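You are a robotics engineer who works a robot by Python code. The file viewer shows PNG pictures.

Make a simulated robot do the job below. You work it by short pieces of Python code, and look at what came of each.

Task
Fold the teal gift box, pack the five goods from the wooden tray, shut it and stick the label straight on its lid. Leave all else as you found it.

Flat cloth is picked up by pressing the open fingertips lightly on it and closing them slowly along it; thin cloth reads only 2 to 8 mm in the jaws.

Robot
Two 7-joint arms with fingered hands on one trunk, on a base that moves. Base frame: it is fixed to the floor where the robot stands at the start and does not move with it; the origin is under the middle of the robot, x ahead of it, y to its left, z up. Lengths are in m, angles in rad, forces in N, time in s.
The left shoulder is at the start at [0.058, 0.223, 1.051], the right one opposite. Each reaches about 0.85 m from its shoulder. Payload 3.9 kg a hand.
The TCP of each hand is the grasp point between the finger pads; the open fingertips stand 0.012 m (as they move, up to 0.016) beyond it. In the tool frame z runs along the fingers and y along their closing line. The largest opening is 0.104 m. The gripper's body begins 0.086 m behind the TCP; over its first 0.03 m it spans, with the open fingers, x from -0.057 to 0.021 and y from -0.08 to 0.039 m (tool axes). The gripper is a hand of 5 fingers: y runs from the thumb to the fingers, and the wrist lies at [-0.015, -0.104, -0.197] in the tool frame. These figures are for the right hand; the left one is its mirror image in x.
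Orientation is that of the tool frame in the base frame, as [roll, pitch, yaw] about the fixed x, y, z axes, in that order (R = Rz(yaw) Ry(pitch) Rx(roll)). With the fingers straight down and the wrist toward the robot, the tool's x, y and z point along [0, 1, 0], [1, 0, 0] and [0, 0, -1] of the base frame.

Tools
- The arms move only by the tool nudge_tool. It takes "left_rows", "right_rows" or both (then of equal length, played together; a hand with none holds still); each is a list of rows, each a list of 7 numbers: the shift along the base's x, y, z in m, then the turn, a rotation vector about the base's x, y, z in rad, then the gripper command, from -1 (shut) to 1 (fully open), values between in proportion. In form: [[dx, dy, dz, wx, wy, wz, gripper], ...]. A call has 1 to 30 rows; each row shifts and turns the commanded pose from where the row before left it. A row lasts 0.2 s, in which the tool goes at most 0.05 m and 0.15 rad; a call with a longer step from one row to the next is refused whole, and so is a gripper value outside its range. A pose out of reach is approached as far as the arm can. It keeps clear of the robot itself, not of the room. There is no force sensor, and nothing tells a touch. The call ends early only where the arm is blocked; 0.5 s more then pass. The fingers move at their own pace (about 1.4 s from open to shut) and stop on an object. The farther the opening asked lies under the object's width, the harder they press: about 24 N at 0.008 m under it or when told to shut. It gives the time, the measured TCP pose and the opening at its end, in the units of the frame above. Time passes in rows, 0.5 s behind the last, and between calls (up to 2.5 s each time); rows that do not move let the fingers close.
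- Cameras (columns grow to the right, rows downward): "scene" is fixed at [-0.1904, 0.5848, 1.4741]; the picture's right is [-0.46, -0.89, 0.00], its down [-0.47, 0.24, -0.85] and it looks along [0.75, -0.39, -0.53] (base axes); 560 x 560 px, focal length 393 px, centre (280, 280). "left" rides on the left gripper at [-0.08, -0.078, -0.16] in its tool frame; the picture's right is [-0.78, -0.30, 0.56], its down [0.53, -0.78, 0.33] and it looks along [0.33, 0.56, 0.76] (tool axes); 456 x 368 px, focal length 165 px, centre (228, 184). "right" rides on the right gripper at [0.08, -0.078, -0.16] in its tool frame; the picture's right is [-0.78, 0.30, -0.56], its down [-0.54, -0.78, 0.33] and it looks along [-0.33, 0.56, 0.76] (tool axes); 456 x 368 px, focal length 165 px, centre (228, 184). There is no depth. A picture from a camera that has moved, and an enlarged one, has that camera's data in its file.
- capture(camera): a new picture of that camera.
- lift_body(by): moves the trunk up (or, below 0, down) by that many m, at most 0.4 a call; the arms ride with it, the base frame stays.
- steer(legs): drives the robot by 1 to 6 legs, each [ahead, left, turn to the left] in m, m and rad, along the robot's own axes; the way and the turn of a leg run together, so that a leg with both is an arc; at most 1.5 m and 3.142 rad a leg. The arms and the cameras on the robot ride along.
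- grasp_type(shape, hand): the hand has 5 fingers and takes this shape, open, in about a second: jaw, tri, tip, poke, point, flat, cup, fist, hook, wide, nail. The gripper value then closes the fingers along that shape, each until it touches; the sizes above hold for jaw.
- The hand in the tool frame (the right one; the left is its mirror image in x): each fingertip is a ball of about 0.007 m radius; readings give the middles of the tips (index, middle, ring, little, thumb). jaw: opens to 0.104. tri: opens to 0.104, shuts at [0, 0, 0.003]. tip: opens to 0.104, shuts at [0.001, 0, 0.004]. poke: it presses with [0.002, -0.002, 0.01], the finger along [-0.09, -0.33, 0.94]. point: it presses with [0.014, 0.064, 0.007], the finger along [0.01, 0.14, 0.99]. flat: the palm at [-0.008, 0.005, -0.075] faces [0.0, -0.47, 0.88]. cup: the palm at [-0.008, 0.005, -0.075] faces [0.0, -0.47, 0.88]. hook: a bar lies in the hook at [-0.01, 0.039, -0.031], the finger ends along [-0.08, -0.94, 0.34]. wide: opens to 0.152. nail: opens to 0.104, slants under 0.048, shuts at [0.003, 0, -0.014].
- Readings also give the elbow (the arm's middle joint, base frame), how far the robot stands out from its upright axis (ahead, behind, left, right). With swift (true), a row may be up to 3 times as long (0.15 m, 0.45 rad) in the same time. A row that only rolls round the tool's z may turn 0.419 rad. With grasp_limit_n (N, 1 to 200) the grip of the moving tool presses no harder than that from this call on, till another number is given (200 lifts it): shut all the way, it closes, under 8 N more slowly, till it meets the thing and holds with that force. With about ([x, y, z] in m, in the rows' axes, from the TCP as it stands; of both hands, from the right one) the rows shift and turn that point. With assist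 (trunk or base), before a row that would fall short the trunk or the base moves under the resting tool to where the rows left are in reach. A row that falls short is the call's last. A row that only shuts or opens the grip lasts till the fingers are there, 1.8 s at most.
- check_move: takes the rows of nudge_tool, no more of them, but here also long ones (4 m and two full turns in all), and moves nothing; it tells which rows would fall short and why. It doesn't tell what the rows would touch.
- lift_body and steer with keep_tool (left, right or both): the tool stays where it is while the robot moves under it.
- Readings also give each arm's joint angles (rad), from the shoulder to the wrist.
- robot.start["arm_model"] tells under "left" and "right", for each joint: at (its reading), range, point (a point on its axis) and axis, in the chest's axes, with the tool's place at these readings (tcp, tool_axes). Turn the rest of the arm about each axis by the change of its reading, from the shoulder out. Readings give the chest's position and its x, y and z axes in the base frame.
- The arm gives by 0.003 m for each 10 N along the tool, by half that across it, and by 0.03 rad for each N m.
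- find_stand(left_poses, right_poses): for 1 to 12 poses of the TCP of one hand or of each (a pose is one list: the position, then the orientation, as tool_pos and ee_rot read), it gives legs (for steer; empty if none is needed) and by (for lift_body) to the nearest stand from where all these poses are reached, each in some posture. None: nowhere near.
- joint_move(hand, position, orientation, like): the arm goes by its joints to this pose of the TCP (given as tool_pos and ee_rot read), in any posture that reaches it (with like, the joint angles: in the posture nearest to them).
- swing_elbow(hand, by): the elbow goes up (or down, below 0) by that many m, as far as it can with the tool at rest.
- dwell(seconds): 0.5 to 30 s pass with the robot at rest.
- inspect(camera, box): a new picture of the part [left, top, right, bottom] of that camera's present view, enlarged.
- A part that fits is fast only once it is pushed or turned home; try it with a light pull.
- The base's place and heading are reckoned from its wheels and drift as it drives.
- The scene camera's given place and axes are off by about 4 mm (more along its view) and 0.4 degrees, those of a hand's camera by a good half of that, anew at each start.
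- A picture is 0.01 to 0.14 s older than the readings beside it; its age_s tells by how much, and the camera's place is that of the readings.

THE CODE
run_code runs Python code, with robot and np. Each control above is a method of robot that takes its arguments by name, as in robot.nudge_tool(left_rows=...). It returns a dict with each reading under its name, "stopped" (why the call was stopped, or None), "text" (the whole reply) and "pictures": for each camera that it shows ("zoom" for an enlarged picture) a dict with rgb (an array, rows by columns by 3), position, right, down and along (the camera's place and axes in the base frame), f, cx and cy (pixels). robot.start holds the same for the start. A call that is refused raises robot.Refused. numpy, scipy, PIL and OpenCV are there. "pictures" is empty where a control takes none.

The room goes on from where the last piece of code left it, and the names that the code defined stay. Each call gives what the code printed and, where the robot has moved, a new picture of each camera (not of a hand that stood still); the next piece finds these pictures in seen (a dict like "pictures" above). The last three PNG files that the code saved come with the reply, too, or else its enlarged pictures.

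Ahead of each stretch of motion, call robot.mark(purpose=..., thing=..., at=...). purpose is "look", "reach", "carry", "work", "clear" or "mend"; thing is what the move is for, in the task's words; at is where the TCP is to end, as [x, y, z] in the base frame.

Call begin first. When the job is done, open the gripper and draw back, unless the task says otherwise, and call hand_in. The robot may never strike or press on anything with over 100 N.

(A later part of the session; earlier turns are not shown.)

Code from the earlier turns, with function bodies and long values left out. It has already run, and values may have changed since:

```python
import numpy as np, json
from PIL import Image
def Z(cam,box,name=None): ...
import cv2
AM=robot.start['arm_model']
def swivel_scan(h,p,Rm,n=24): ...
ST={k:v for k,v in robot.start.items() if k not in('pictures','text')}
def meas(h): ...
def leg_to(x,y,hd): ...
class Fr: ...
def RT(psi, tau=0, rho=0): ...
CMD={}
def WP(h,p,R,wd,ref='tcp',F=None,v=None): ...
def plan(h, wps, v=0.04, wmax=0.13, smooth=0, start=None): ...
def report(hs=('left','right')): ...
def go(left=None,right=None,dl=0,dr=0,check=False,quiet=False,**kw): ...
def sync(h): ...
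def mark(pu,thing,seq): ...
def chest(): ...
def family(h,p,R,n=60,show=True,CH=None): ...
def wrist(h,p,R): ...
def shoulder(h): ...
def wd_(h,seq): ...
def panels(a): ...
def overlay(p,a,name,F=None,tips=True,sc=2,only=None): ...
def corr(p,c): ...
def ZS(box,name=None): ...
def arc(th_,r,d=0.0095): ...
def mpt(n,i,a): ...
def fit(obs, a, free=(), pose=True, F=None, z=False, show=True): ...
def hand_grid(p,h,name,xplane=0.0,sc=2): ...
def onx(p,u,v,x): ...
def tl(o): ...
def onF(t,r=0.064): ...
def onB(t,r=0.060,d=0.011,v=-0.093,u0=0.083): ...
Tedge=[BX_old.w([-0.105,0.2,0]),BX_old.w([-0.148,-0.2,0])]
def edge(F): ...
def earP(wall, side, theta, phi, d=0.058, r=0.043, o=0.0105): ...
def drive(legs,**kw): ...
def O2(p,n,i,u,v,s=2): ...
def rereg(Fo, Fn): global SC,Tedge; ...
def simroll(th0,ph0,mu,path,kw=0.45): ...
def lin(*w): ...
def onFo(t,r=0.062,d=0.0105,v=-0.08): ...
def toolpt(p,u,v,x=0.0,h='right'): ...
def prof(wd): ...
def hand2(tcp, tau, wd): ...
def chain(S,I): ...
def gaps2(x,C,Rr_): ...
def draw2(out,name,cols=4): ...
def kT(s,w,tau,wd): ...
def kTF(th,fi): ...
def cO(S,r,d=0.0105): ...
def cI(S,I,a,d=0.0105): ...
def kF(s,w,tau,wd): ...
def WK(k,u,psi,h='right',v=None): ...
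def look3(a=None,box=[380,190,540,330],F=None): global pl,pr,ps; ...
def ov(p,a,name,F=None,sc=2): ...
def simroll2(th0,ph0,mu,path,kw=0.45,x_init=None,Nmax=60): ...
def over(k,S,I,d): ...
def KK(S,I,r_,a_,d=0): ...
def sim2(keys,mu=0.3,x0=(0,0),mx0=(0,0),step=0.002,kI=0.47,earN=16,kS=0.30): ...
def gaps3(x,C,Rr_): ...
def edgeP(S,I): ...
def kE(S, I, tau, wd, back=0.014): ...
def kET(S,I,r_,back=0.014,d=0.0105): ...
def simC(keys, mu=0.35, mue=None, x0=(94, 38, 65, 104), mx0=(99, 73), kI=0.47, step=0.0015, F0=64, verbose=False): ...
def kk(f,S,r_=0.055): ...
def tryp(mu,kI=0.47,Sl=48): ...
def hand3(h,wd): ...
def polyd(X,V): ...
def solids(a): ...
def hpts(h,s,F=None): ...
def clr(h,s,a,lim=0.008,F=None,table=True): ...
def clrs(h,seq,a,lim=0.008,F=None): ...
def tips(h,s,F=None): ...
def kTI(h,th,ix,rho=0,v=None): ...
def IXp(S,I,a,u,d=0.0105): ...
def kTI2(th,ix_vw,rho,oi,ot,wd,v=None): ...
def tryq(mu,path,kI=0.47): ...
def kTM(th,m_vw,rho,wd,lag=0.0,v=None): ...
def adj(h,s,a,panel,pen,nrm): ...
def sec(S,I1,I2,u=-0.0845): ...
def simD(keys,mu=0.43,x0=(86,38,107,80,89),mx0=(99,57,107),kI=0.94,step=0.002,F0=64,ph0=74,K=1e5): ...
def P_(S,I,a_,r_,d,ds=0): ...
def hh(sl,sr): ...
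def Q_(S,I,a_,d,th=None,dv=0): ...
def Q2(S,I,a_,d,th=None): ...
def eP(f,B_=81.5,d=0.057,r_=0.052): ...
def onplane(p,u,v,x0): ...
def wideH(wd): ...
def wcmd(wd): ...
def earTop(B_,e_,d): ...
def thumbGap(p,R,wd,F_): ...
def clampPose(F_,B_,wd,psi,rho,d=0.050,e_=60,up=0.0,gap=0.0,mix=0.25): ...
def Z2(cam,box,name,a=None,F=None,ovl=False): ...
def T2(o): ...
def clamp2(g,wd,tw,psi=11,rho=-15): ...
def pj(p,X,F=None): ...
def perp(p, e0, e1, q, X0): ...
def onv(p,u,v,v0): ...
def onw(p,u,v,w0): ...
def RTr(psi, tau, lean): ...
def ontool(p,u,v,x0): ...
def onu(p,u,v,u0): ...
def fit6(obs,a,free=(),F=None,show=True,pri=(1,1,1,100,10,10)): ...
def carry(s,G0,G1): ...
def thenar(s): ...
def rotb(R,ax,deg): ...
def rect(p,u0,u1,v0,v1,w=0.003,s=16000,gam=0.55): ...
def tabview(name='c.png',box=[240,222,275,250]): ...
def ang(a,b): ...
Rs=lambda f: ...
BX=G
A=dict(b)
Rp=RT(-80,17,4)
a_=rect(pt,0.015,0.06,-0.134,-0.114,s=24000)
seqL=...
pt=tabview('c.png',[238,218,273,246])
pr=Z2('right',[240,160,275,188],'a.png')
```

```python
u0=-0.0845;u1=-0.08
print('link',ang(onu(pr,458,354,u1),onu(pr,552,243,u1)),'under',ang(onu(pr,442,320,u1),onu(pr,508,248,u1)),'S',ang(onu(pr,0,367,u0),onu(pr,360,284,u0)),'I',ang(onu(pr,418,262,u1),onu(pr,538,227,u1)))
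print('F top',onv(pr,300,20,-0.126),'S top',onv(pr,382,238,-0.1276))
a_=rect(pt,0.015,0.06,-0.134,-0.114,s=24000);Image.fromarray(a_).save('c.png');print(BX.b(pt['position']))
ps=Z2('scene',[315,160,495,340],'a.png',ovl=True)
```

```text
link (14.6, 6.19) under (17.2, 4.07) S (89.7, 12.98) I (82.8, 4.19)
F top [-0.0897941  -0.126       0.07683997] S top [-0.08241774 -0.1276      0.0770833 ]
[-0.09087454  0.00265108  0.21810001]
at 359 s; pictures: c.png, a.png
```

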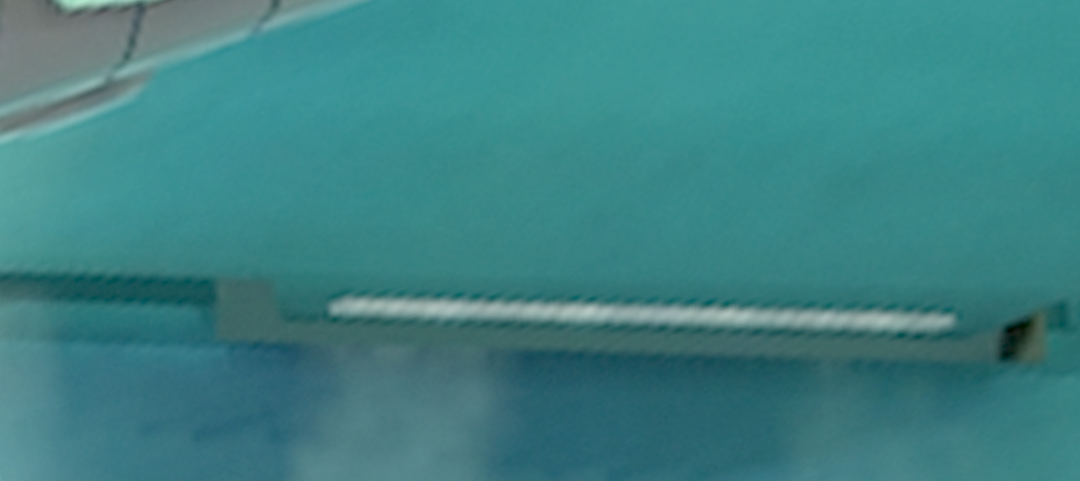

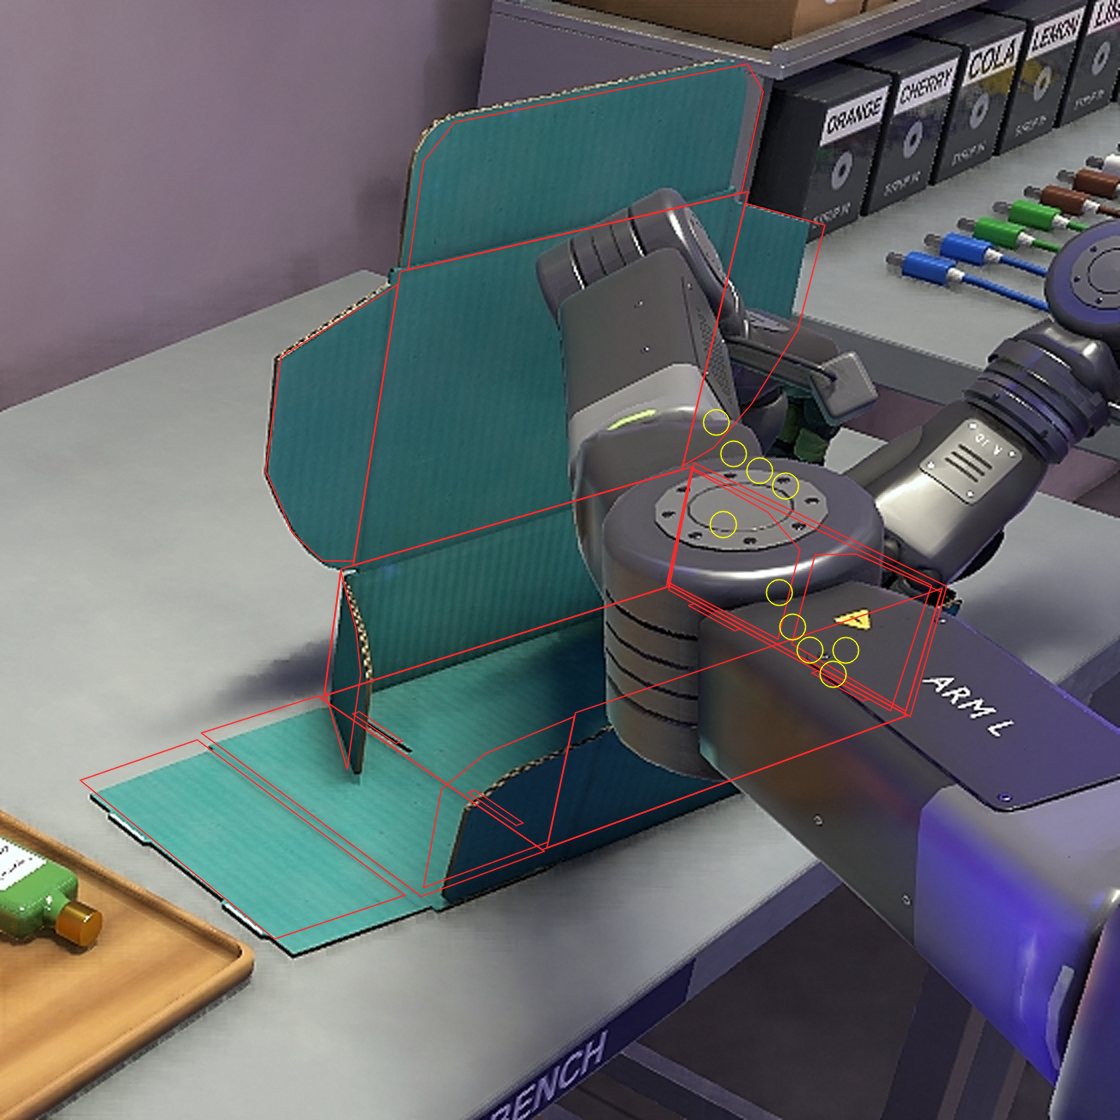

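```python
seqR=plan('right',[(CMD['right'][0]+BX.R@np.array([0,0.002,0.005]),CMD['right'][1],0.026,0.003)]);seqR+=[seqR[-1]]
mark('clear','right side wall of the gift box',seqR);r=go(right=seqR,grasp_limit_n=200)
pt=tabview('c.png',[238,218,273,246]);pr=Z2('right',[230,160,275,196],'a.png')
```

```text
left tcp [ 0.0206 -0.1006  0.0943] err mm [-0.1 -0.2  0.4] rot deg [ 0.  -0.1 -0.1] w 0.0324 elbow [-0.244  0.242  0.24 ] q [1.691, 0.002, -1.37, 0.532, 2.018, -0.895, -0.923]
    idx [ 0.0186 -0.1244  0.0968] mid [ 0.0354 -0.1208  0.098 ] thumb [ 0.0175 -0.079   0.0841]
right tcp [-0.0336 -0.1275  0.0197] err mm [-0.2 -0.7 -0.8] rot deg [ 0.2  0.  -0.1] w 0.0224 elbow [-0.362 -0.233  0.173] q [1.445, 0.227, -0.728, 0.627, 1.513, -1.593, -1.874]
    idx [-0.0424 -0.1094  0.015 ] mid [-0.027  -0.1058  0.0203] thumb [-0.0274 -0.1454  0.0158]
t 360.0 chest [-0.0453, -0.2396, 1.0589]
at 360 s; pictures: scene, right, c.png, a.png
```

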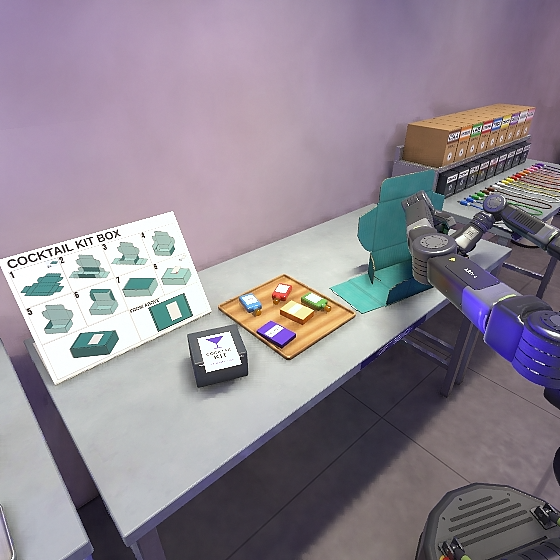

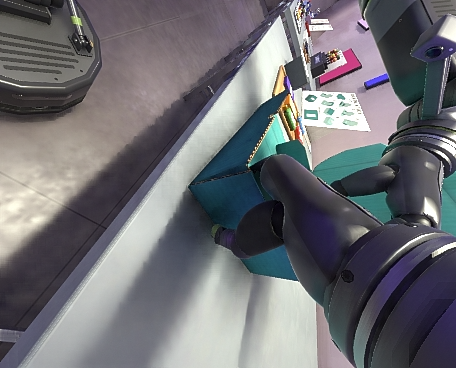

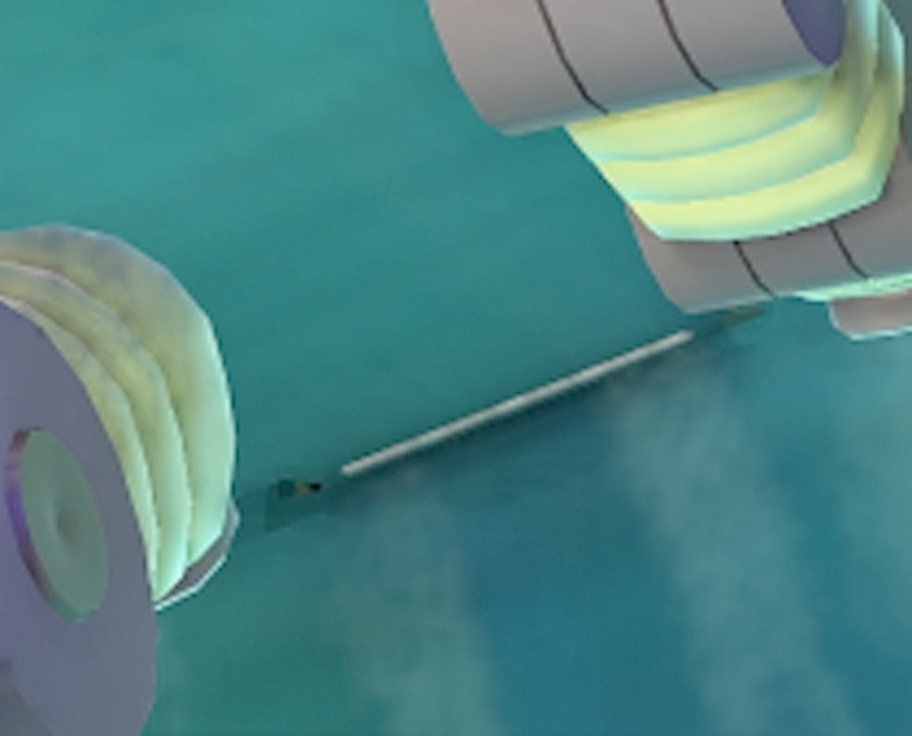

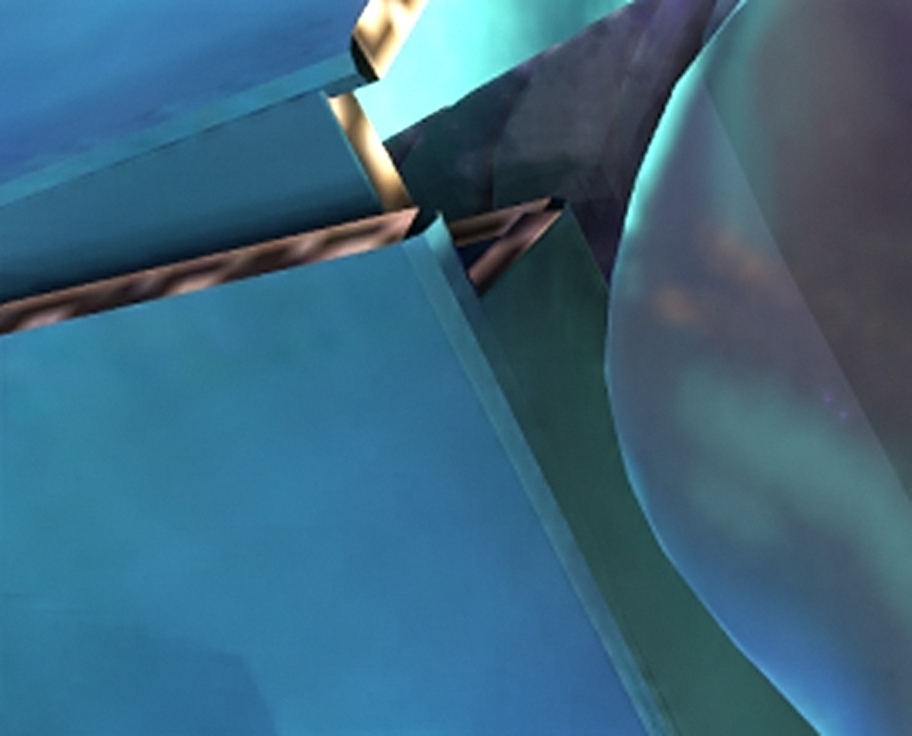

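```python
import time, inspect
print(A, BX.O, np.degrees(BX.th))
for h in ('left','right'):
    print(h, CMD[h])
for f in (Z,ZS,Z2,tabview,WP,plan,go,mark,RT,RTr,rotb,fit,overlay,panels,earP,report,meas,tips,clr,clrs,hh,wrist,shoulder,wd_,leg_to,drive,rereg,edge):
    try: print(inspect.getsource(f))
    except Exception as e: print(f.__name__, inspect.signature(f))
```

```text
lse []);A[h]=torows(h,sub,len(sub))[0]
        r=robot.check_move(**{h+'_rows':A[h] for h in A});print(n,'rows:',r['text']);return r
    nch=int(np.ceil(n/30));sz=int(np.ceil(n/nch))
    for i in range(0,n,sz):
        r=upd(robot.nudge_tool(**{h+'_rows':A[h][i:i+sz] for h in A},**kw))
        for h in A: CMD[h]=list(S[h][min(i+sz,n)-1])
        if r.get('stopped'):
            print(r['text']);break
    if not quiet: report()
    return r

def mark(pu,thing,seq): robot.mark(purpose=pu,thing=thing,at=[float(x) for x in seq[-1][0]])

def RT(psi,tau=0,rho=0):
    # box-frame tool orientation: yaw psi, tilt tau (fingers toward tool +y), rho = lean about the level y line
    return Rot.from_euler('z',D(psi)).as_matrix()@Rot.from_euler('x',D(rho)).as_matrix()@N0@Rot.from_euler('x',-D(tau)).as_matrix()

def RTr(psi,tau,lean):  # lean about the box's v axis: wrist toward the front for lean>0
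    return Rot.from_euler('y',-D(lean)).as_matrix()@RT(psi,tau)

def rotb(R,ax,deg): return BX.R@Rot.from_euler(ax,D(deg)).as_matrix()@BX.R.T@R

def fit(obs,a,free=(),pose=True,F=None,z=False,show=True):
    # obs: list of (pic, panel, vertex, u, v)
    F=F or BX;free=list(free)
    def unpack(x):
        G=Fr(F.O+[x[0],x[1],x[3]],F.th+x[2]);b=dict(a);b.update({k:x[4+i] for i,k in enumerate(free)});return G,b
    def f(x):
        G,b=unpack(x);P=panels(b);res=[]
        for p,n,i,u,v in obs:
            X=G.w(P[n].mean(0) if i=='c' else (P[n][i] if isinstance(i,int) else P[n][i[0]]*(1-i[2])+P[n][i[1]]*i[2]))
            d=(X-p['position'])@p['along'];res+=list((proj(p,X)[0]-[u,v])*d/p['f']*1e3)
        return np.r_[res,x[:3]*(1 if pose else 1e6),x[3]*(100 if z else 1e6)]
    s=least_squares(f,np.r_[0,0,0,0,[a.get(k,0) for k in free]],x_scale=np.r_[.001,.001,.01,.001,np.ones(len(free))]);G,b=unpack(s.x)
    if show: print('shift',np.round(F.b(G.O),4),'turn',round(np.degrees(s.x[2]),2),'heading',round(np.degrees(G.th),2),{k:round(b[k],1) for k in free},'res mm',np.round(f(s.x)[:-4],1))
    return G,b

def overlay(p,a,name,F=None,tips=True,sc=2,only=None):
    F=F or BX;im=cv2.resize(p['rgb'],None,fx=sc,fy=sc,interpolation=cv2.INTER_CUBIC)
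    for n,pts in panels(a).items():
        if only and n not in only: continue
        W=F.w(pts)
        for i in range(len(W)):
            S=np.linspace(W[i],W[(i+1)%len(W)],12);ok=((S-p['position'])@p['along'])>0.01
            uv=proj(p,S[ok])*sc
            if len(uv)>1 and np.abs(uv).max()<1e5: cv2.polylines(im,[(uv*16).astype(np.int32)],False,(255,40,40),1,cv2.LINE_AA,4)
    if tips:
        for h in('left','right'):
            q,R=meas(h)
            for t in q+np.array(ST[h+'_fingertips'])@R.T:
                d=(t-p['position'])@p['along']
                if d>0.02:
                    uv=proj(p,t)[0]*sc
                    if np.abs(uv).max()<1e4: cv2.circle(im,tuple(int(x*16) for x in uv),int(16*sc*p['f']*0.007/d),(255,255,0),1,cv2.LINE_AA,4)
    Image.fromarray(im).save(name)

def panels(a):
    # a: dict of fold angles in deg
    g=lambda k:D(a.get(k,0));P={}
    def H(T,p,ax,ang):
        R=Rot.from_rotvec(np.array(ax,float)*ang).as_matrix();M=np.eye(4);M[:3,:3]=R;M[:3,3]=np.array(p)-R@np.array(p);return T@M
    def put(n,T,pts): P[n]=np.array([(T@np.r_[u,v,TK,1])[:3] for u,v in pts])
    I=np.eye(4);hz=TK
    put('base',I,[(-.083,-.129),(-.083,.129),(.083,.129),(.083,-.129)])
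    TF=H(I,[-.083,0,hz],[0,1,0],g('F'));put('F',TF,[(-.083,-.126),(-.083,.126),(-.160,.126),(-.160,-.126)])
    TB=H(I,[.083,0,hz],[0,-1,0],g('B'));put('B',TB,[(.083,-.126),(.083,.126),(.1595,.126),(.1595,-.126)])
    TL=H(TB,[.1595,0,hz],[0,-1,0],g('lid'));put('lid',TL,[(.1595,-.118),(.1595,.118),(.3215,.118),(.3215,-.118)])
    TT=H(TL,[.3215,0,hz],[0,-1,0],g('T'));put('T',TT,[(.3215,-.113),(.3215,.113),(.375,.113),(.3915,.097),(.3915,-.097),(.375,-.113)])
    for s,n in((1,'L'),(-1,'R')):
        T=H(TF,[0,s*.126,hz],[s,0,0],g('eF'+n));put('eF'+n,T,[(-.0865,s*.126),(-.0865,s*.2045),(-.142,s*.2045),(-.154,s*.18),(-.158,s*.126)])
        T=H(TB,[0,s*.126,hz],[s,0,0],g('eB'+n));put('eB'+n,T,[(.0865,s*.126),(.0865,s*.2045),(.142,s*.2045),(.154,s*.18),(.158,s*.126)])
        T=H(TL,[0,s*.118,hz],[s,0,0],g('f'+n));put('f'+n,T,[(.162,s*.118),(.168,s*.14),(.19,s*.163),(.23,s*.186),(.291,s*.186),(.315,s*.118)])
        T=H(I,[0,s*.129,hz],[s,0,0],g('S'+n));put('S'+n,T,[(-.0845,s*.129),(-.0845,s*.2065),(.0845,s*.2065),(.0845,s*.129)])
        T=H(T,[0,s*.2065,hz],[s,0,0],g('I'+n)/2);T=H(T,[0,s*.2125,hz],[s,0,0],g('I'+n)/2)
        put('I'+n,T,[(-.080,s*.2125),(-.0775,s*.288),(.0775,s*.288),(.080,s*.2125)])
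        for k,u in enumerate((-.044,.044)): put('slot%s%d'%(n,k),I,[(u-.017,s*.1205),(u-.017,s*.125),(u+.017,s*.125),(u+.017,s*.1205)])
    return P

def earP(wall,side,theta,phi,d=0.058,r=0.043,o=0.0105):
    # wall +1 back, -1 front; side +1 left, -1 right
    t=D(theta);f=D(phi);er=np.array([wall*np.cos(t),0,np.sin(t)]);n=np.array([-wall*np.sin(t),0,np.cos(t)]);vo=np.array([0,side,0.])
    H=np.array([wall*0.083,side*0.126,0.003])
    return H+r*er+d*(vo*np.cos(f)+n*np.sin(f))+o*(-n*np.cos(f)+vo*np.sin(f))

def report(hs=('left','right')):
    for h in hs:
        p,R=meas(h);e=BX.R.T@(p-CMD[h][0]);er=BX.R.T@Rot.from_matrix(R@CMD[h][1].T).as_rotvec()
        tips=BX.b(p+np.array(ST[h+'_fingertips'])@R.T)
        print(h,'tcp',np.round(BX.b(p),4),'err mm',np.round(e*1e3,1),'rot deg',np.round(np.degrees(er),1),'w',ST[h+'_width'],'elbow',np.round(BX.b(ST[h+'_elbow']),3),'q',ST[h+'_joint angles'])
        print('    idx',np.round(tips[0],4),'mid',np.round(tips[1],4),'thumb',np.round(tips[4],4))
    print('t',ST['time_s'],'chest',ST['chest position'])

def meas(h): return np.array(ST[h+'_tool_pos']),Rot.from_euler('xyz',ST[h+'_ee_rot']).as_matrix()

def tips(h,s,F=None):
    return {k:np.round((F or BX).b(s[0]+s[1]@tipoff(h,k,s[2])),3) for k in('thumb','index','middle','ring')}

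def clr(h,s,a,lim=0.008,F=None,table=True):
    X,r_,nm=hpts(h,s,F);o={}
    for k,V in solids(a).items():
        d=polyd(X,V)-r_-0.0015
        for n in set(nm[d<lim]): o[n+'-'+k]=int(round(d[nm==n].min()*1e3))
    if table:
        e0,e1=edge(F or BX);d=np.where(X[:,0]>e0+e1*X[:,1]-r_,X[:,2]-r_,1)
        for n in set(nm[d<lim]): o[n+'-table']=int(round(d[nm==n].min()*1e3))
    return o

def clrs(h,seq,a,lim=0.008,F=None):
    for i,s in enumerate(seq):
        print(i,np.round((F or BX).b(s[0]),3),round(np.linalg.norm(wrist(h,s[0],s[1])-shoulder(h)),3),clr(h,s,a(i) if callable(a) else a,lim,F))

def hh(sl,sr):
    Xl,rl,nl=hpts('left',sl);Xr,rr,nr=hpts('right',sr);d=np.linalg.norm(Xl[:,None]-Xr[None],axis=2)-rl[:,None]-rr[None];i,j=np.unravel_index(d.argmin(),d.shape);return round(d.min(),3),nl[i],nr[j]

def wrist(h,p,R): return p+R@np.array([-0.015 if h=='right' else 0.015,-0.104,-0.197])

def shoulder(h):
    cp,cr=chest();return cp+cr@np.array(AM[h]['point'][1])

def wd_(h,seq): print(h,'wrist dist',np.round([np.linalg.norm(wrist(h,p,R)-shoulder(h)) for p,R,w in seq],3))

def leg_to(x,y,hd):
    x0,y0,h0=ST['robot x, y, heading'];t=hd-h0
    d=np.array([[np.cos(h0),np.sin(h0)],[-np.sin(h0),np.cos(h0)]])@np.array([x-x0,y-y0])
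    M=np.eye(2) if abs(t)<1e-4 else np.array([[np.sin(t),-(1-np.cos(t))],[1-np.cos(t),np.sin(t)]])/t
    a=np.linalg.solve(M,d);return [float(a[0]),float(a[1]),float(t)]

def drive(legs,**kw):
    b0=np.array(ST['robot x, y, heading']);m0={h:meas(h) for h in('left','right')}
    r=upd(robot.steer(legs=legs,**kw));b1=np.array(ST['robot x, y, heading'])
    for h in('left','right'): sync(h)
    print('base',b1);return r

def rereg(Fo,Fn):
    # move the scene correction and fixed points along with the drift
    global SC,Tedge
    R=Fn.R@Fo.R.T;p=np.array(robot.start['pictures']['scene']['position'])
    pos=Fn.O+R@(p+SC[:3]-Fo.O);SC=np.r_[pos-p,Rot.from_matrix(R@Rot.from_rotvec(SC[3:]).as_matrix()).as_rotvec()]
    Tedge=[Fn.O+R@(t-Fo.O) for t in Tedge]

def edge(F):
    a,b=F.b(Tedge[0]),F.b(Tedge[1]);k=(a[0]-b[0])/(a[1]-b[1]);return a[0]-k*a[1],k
at 360 s; pictures: none, as the robot has not moved
```

```python
print(A, BX.O, np.degrees(BX.th))
```

```text
{'F': np.float64(89.0766996321378), 'B': np.float64(90.13510986106402), 'lid': np.float64(1.633104633246194), 'T': np.float64(-1.4855321027644564), 'eBR': 88, 'eFR': 88, 'SR': 90, 'IR': 179, 'eBL': np.float64(58.490396416979856)} [ 0.60051271 -0.33929762  0.80149999] 1.4834468306679673
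at 360 s; pictures: none, as the robot has not moved
```

```python
report()
ps=Z2('scene',[280,110,540,370],'s.png')
pl=robot.capture(camera='left')['pictures']['left'];Image.fromarray(cv2.resize(pl['rgb'],None,fx=2,fy=2,interpolation=cv2.INTER_CUBIC)).save('l.png')
pr=robot.capture(camera='right')['pictures']['right'];Image.fromarray(cv2.resize(pr['rgb'],None,fx=2,fy=2,interpolation=cv2.INTER_CUBIC)).save('r.png')
```

```text
left tcp [ 0.0206 -0.1006  0.0943] err mm [-0.1 -0.2  0.4] rot deg [ 0.  -0.1 -0.1] w 0.0324 elbow [-0.244  0.242  0.24 ] q [1.691, 0.002, -1.37, 0.532, 2.018, -0.895, -0.923]
    idx [ 0.0186 -0.1244  0.0968] mid [ 0.0354 -0.1208  0.098 ] thumb [ 0.0175 -0.079   0.0841]
right tcp [-0.0336 -0.1275  0.0197] err mm [-0.2 -0.7 -0.8] rot deg [ 0.2  0.  -0.1] w 0.0224 elbow [-0.362 -0.233  0.173] q [1.445, 0.227, -0.728, 0.627, 1.513, -1.593, -1.874]
    idx [-0.0424 -0.1094  0.015 ] mid [-0.027  -0.1058  0.0203] thumb [-0.0274 -0.1454  0.0158]
t 360.0 chest [-0.0453, -0.2396, 1.0589]
at 360 s; pictures: s.png, l.png, r.png
```

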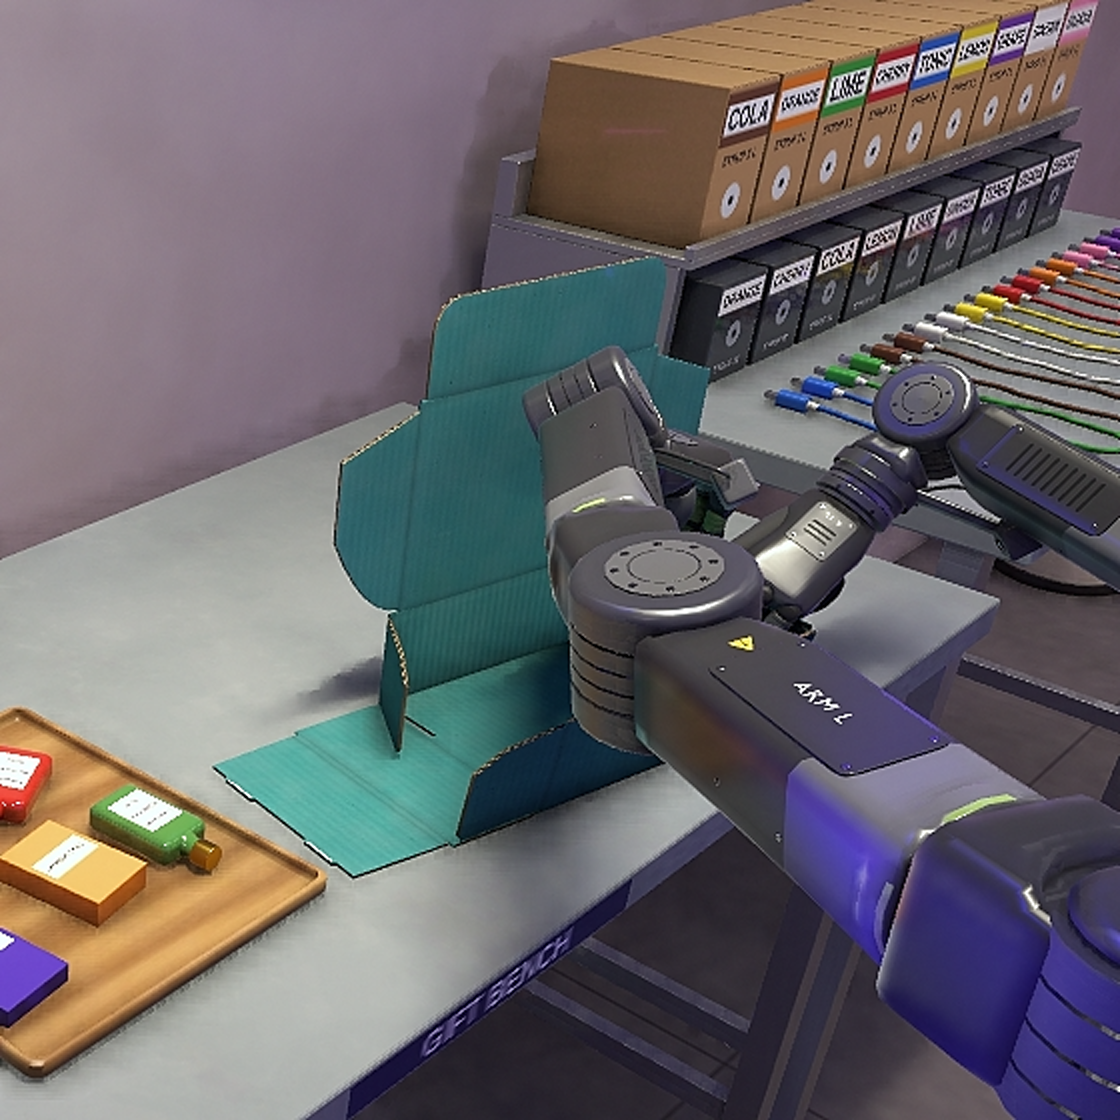

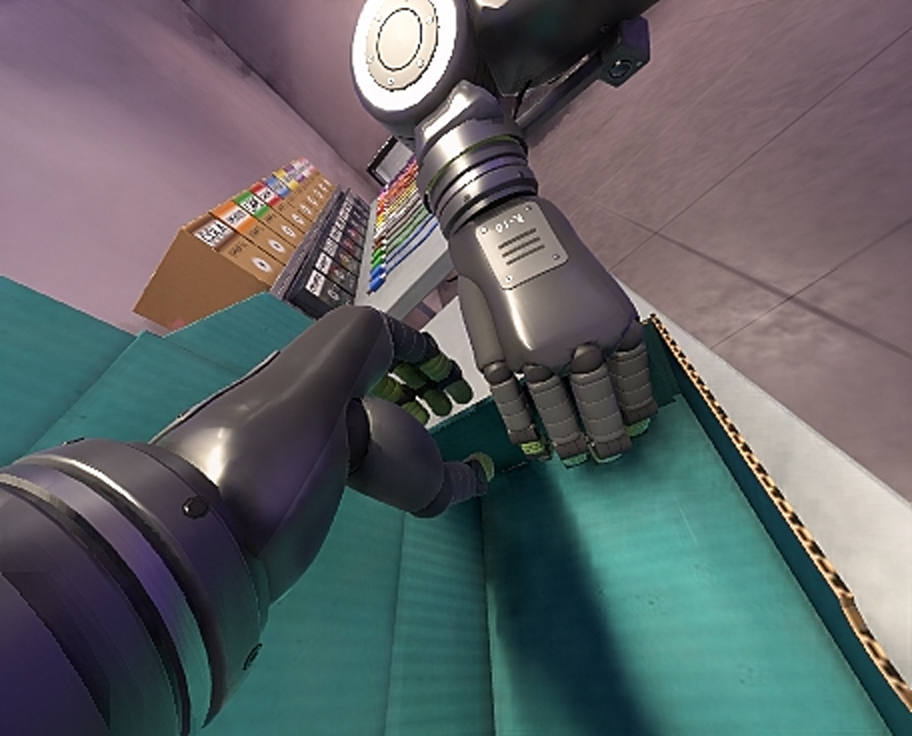

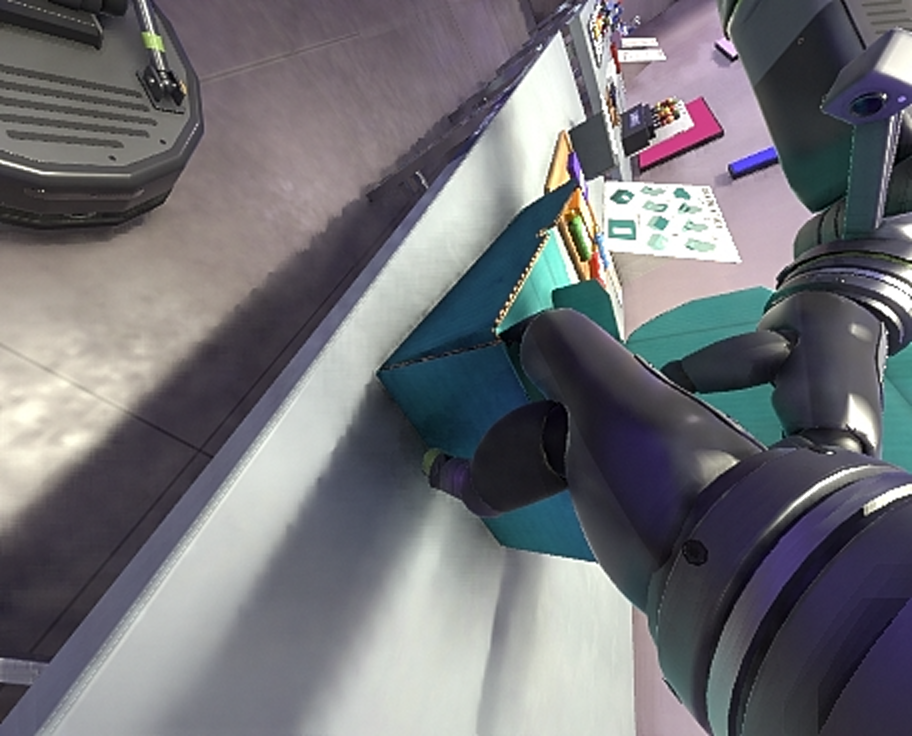

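```python
p1=Z2('scene',[315,160,495,340],'a.png',ovl=True)
p2=Z2('left',[220,170,360,280],'b.png')
p3=tabview()
print(p1['rgb'].shape,p2['rgb'].shape)
q,R=meas('right');print(np.round(BX.b(q+np.array(ST['right_fingertips'])@R.T),4))
```

```text
(560, 560, 3) (368, 456, 3)
[[-0.0424 -0.1094  0.015 ]
 [-0.027  -0.1058  0.0203]
 [-0.0143 -0.1019  0.03  ]
 [-0.0037 -0.098   0.0468]
 [-0.0274 -0.1454  0.0158]]
at 360 s; pictures: a.png, b.png, c.png
```

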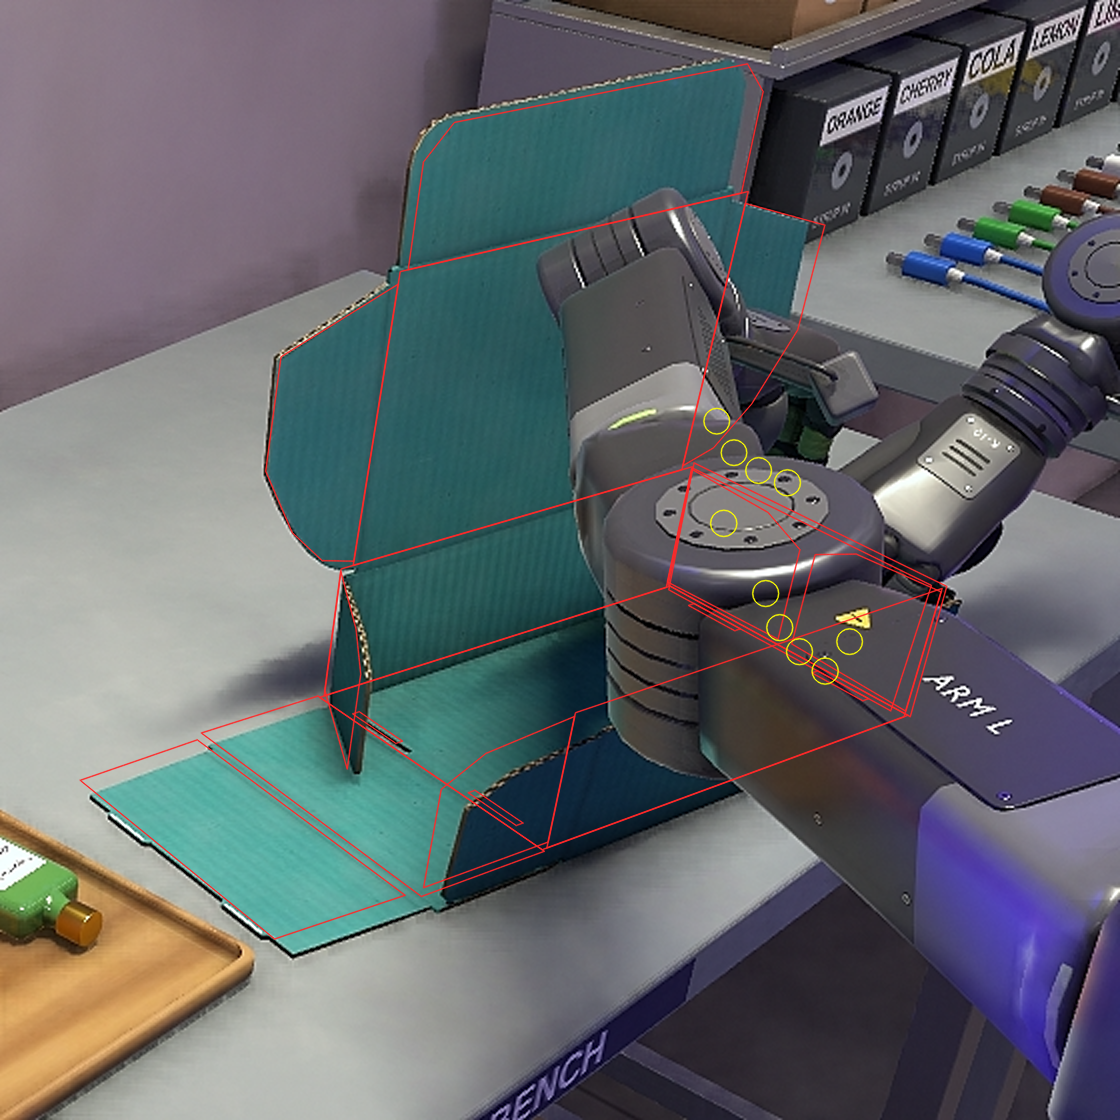

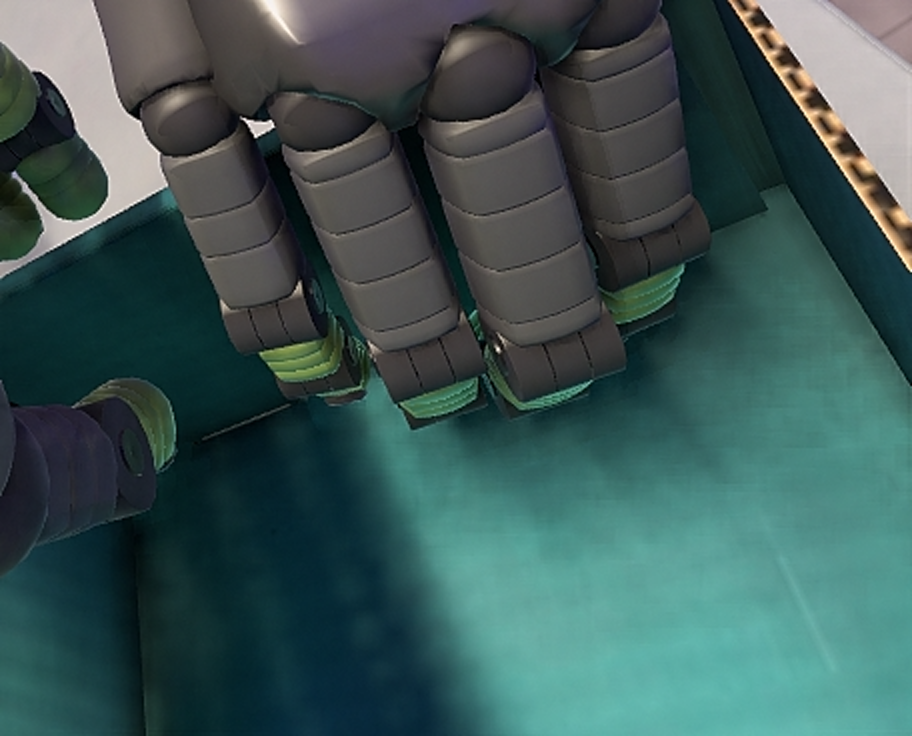

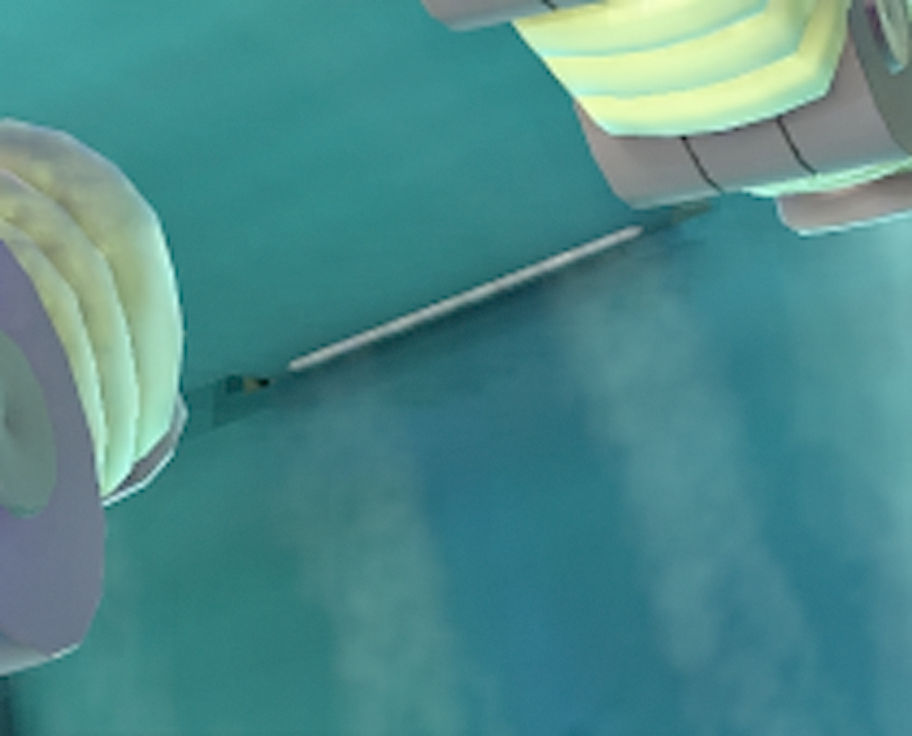

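```python
obs=[O2(p1,'IL',1,293,953),O2(p1,'IL',2,91,796),O2(p1,'SL',2,209,746),O2(p1,'eBL',1,358,771),O2(p1,'eFL',1,441,902),O2(p1,'lid',2,392,270),O2(p1,'fR',4,808,223),O2(p1,'fL',4,276,359),O2(p1,'eFL',2,466,806)]
G,b=fit(obs,A,('F','B','eBL','lid','eFL'))
overlay(p1,b,'a.png',F=G)
pl=robot.capture(camera='left')['pictures']['left'];overlay(pl,b,'l.png',F=G)
q,R=meas('right');print(np.round(G.b(q+np.array(ST['right_fingertips'])@R.T),4))
print(edge(G))
```

```text
shift [-0.0076  0.0019 -0.    ] turn 1.28 heading 2.76 {'F': np.float64(85.3), 'B': np.float64(85.7), 'eBL': np.float64(58.2), 'lid': np.float64(4.0), 'eFL': np.float64(-0.3)} res mm [ 0.2  0.7 -0.5 -0.5  0.3 -0.4  0.   0.   0.3 -0.4 -0.3  0.9  0.3 -0.5
 -0.2 -0.  -0.1  0.2]
[[-0.0372 -0.1105  0.015 ]
 [-0.0217 -0.1072  0.0203]
 [-0.009  -0.1037  0.03  ]
 [ 0.0017 -0.1     0.0468]
 [-0.023  -0.1469  0.0158]]
(np.float64(-0.13869419853733442), np.float64(-0.20488024990726303))
at 360 s; pictures: a.png, l.png
```

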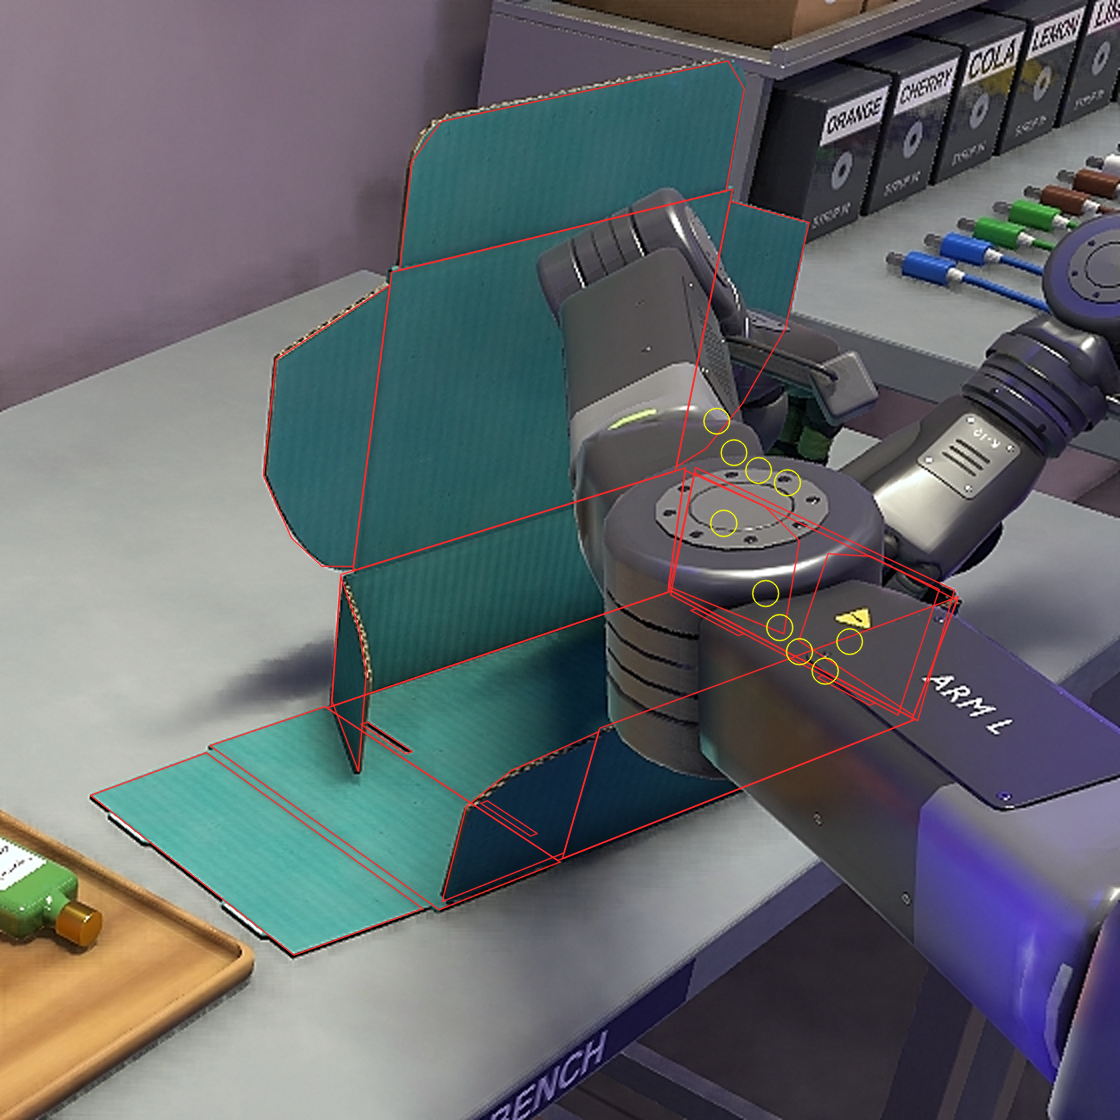

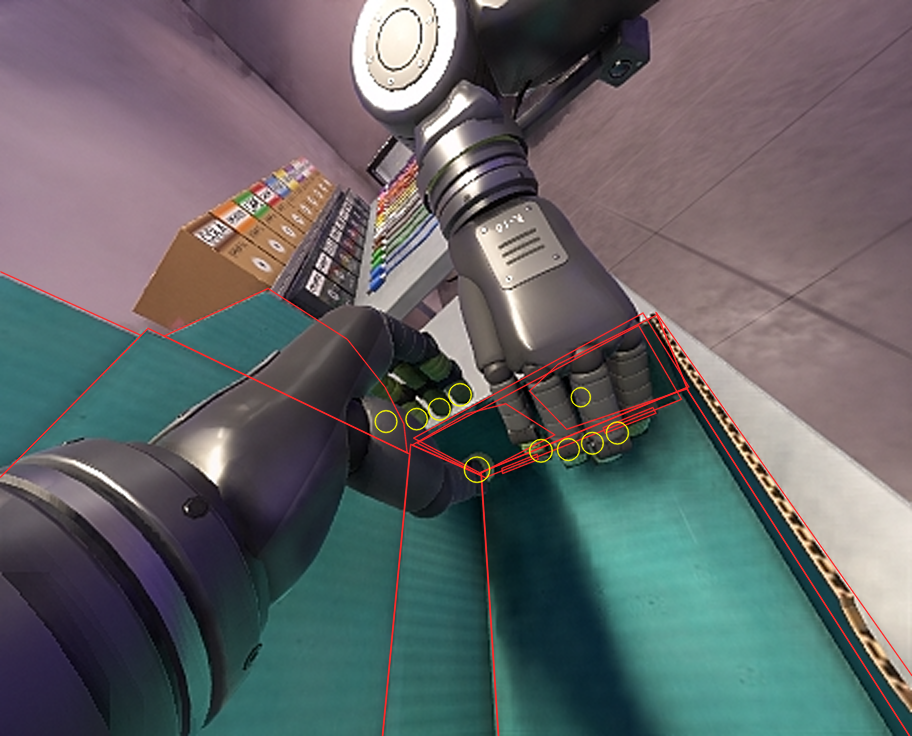

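```python
BX=G;A=dict(b)
np.set_printoptions(suppress=True,linewidth=170)
for n in ('keys','ks','KS','done','k0','lock','rock','FS','NT','FT','LT','TH'):
    try: print(n, np.round(np.array(globals()[n],float),3).tolist())
    except Exception as e: print(n,type(globals()[n][0]),len(globals()[n]))
print({h:np.round(AM[h]['range'],2).tolist() for h in AM if h in('left','right')})
```

```text
keys [[-0.153, 0.065, 52.6, 0.053], [-0.147, 0.097, 72.0, 0.075], [-0.143, 0.121, 74.0, 0.104], [-0.13, 0.118, 60.0, 0.104], [-0.126, 0.105, 54.981, 0.107], [-0.125, 0.092, 48.188, 0.104], [-0.126, 0.079, 42.381, 0.098], [-0.121, 0.066, 37.762, 0.091], [-0.118, 0.056, 31.224, 0.084], [-0.111, 0.058, 18.781, 0.083], [-0.102, 0.058, 6.699, 0.084]]
ks [[-0.115, 0.048, 1.436, 0.042], [-0.118, 0.039, -2.599, 0.031], [-0.124, 0.033, -5.377, 0.018], [-0.126, 0.031, 3.0, 0.0]]
KS <class 'tuple'> 6
done [[-0.155, 0.121, -0.166, 0.045], [-0.125, 0.142, -0.145, 0.057], [-0.093, 0.137, -0.14, 0.058], [-0.077, 0.124, -0.14, 0.058], [-0.069, 0.106, -0.14, 0.058], [-0.067, 0.087, -0.14, 0.058], [-0.087, 0.114, -0.14, 0.058], [-0.12, 0.12, -0.155, 0.053], [-0.142, 0.112, -0.168, 0.043], [-0.136, 0.101, -0.17, 0.041], [-0.128, 0.087, -0.17, 0.041]]
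k0 <class 'numpy.ndarray'> 4
lock [[-0.08, 0.057, -0.144, 0.045], [-0.087, 0.046, -0.143, 0.045], [-0.095, 0.038, -0.142, 0.037], [-0.1, 0.033, -0.141, 0.032], [-0.106, 0.03, -0.141, 0.032]]
rock [[-0.083, 0.048, -0.147, 0.044], [-0.078, 0.074, -0.154, 0.045], [-0.086, 0.086, -0.157, 0.044], [-0.098, 0.088, -0.157, 0.044], [-0.098, 0.076, -0.155, 0.042], [-0.092, 0.065, -0.151, 0.043], [-0.091, 0.053, -0.146, 0.041], [-0.095, 0.04, -0.143, 0.038], [-0.104, 0.032, -0.142, 0.032], [-0.115, 0.026, -0.141, 0.033]]
FS [0.0, 25.0, 50.0, 75.0, 100.0, 118.0, 131.0]
NT [0.002, -0.028, -0.015]
FT [0.014, 0.1, -0.022]
LT [-0.003, 0.0, 0.003]
TH [0.041, 0.056, -0.047]
{'left': [[-1.15, 2.97], [-0.4, 2.57], [-2.57, 2.57], [0.03, 2.51], [-2.86, 2.86], [-2.01, 2.01], [-3.0, 3.0]], 'right': [[-1.15, 2.97], [-0.4, 2.57], [-2.57, 2.57], [0.03, 2.51], [-2.86, 2.86], [-2.01, 2.01], [-3.0, 3.0]]}
at 360 s; pictures: none, as the robot has not moved
```

```python
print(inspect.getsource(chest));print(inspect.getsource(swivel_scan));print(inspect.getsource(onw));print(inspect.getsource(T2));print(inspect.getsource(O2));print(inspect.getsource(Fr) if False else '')
print({k:ST[k] for k in ST if k not in('text','pictures')})
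pt=Z2('scene',[200,240,380,420],'a.png')
print(Tedge)
```

```text
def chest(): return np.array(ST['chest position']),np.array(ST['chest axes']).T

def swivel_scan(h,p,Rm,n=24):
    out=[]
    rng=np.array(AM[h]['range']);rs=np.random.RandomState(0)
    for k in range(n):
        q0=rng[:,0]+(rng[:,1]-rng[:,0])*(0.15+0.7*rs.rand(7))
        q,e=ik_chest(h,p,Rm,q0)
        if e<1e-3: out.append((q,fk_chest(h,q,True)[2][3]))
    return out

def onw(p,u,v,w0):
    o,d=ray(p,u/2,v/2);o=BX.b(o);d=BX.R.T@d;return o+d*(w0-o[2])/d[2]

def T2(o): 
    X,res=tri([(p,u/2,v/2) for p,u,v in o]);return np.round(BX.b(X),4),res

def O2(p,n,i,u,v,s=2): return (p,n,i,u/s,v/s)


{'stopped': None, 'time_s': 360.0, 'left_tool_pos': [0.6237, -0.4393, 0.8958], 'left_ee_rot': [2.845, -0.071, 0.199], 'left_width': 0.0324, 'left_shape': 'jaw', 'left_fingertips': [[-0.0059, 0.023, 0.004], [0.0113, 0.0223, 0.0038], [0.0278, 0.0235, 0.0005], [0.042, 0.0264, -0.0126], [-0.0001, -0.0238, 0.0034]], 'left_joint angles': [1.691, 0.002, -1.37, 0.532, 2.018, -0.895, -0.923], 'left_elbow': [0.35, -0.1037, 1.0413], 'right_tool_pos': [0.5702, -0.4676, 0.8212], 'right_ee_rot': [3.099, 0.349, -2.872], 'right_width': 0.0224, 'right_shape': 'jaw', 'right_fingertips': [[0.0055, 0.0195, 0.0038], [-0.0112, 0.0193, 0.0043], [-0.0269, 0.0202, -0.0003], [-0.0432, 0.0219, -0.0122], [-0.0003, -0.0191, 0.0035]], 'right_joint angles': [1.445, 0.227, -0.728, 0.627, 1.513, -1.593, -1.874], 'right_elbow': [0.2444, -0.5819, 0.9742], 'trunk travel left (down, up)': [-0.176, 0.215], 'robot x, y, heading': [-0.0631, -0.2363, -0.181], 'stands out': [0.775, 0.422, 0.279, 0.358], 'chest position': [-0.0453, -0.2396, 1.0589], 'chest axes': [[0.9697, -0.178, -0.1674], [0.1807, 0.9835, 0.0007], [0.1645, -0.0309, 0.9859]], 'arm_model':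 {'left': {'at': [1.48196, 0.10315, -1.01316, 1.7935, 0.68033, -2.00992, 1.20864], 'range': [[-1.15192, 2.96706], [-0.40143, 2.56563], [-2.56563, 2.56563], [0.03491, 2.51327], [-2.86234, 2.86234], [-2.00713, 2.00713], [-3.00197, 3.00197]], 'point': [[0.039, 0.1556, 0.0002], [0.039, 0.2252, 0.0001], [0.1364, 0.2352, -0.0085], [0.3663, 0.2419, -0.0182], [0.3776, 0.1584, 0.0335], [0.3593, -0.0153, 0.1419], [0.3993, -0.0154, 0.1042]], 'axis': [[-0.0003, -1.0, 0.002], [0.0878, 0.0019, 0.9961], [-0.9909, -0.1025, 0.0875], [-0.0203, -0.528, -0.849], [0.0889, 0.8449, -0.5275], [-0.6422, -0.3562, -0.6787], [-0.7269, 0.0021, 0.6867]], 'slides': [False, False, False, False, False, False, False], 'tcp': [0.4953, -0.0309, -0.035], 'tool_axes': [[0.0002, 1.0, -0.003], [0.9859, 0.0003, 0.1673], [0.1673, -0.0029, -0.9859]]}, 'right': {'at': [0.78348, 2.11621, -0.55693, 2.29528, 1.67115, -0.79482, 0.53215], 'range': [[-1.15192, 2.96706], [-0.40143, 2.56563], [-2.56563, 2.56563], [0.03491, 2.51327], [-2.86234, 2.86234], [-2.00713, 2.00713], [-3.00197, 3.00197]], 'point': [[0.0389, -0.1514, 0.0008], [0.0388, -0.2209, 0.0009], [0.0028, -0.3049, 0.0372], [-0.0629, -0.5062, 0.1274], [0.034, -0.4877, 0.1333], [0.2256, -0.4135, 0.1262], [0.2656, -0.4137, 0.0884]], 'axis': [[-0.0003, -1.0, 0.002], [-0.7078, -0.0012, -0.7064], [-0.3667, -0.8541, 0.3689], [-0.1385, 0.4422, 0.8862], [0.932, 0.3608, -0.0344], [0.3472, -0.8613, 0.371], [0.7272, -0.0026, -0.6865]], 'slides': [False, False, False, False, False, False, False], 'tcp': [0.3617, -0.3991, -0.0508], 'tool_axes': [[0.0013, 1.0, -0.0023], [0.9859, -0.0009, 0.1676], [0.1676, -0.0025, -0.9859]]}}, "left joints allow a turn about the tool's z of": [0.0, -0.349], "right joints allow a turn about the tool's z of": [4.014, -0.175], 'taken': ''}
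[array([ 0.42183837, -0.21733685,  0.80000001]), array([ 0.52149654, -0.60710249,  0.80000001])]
at 360 s; pictures: a.png
```

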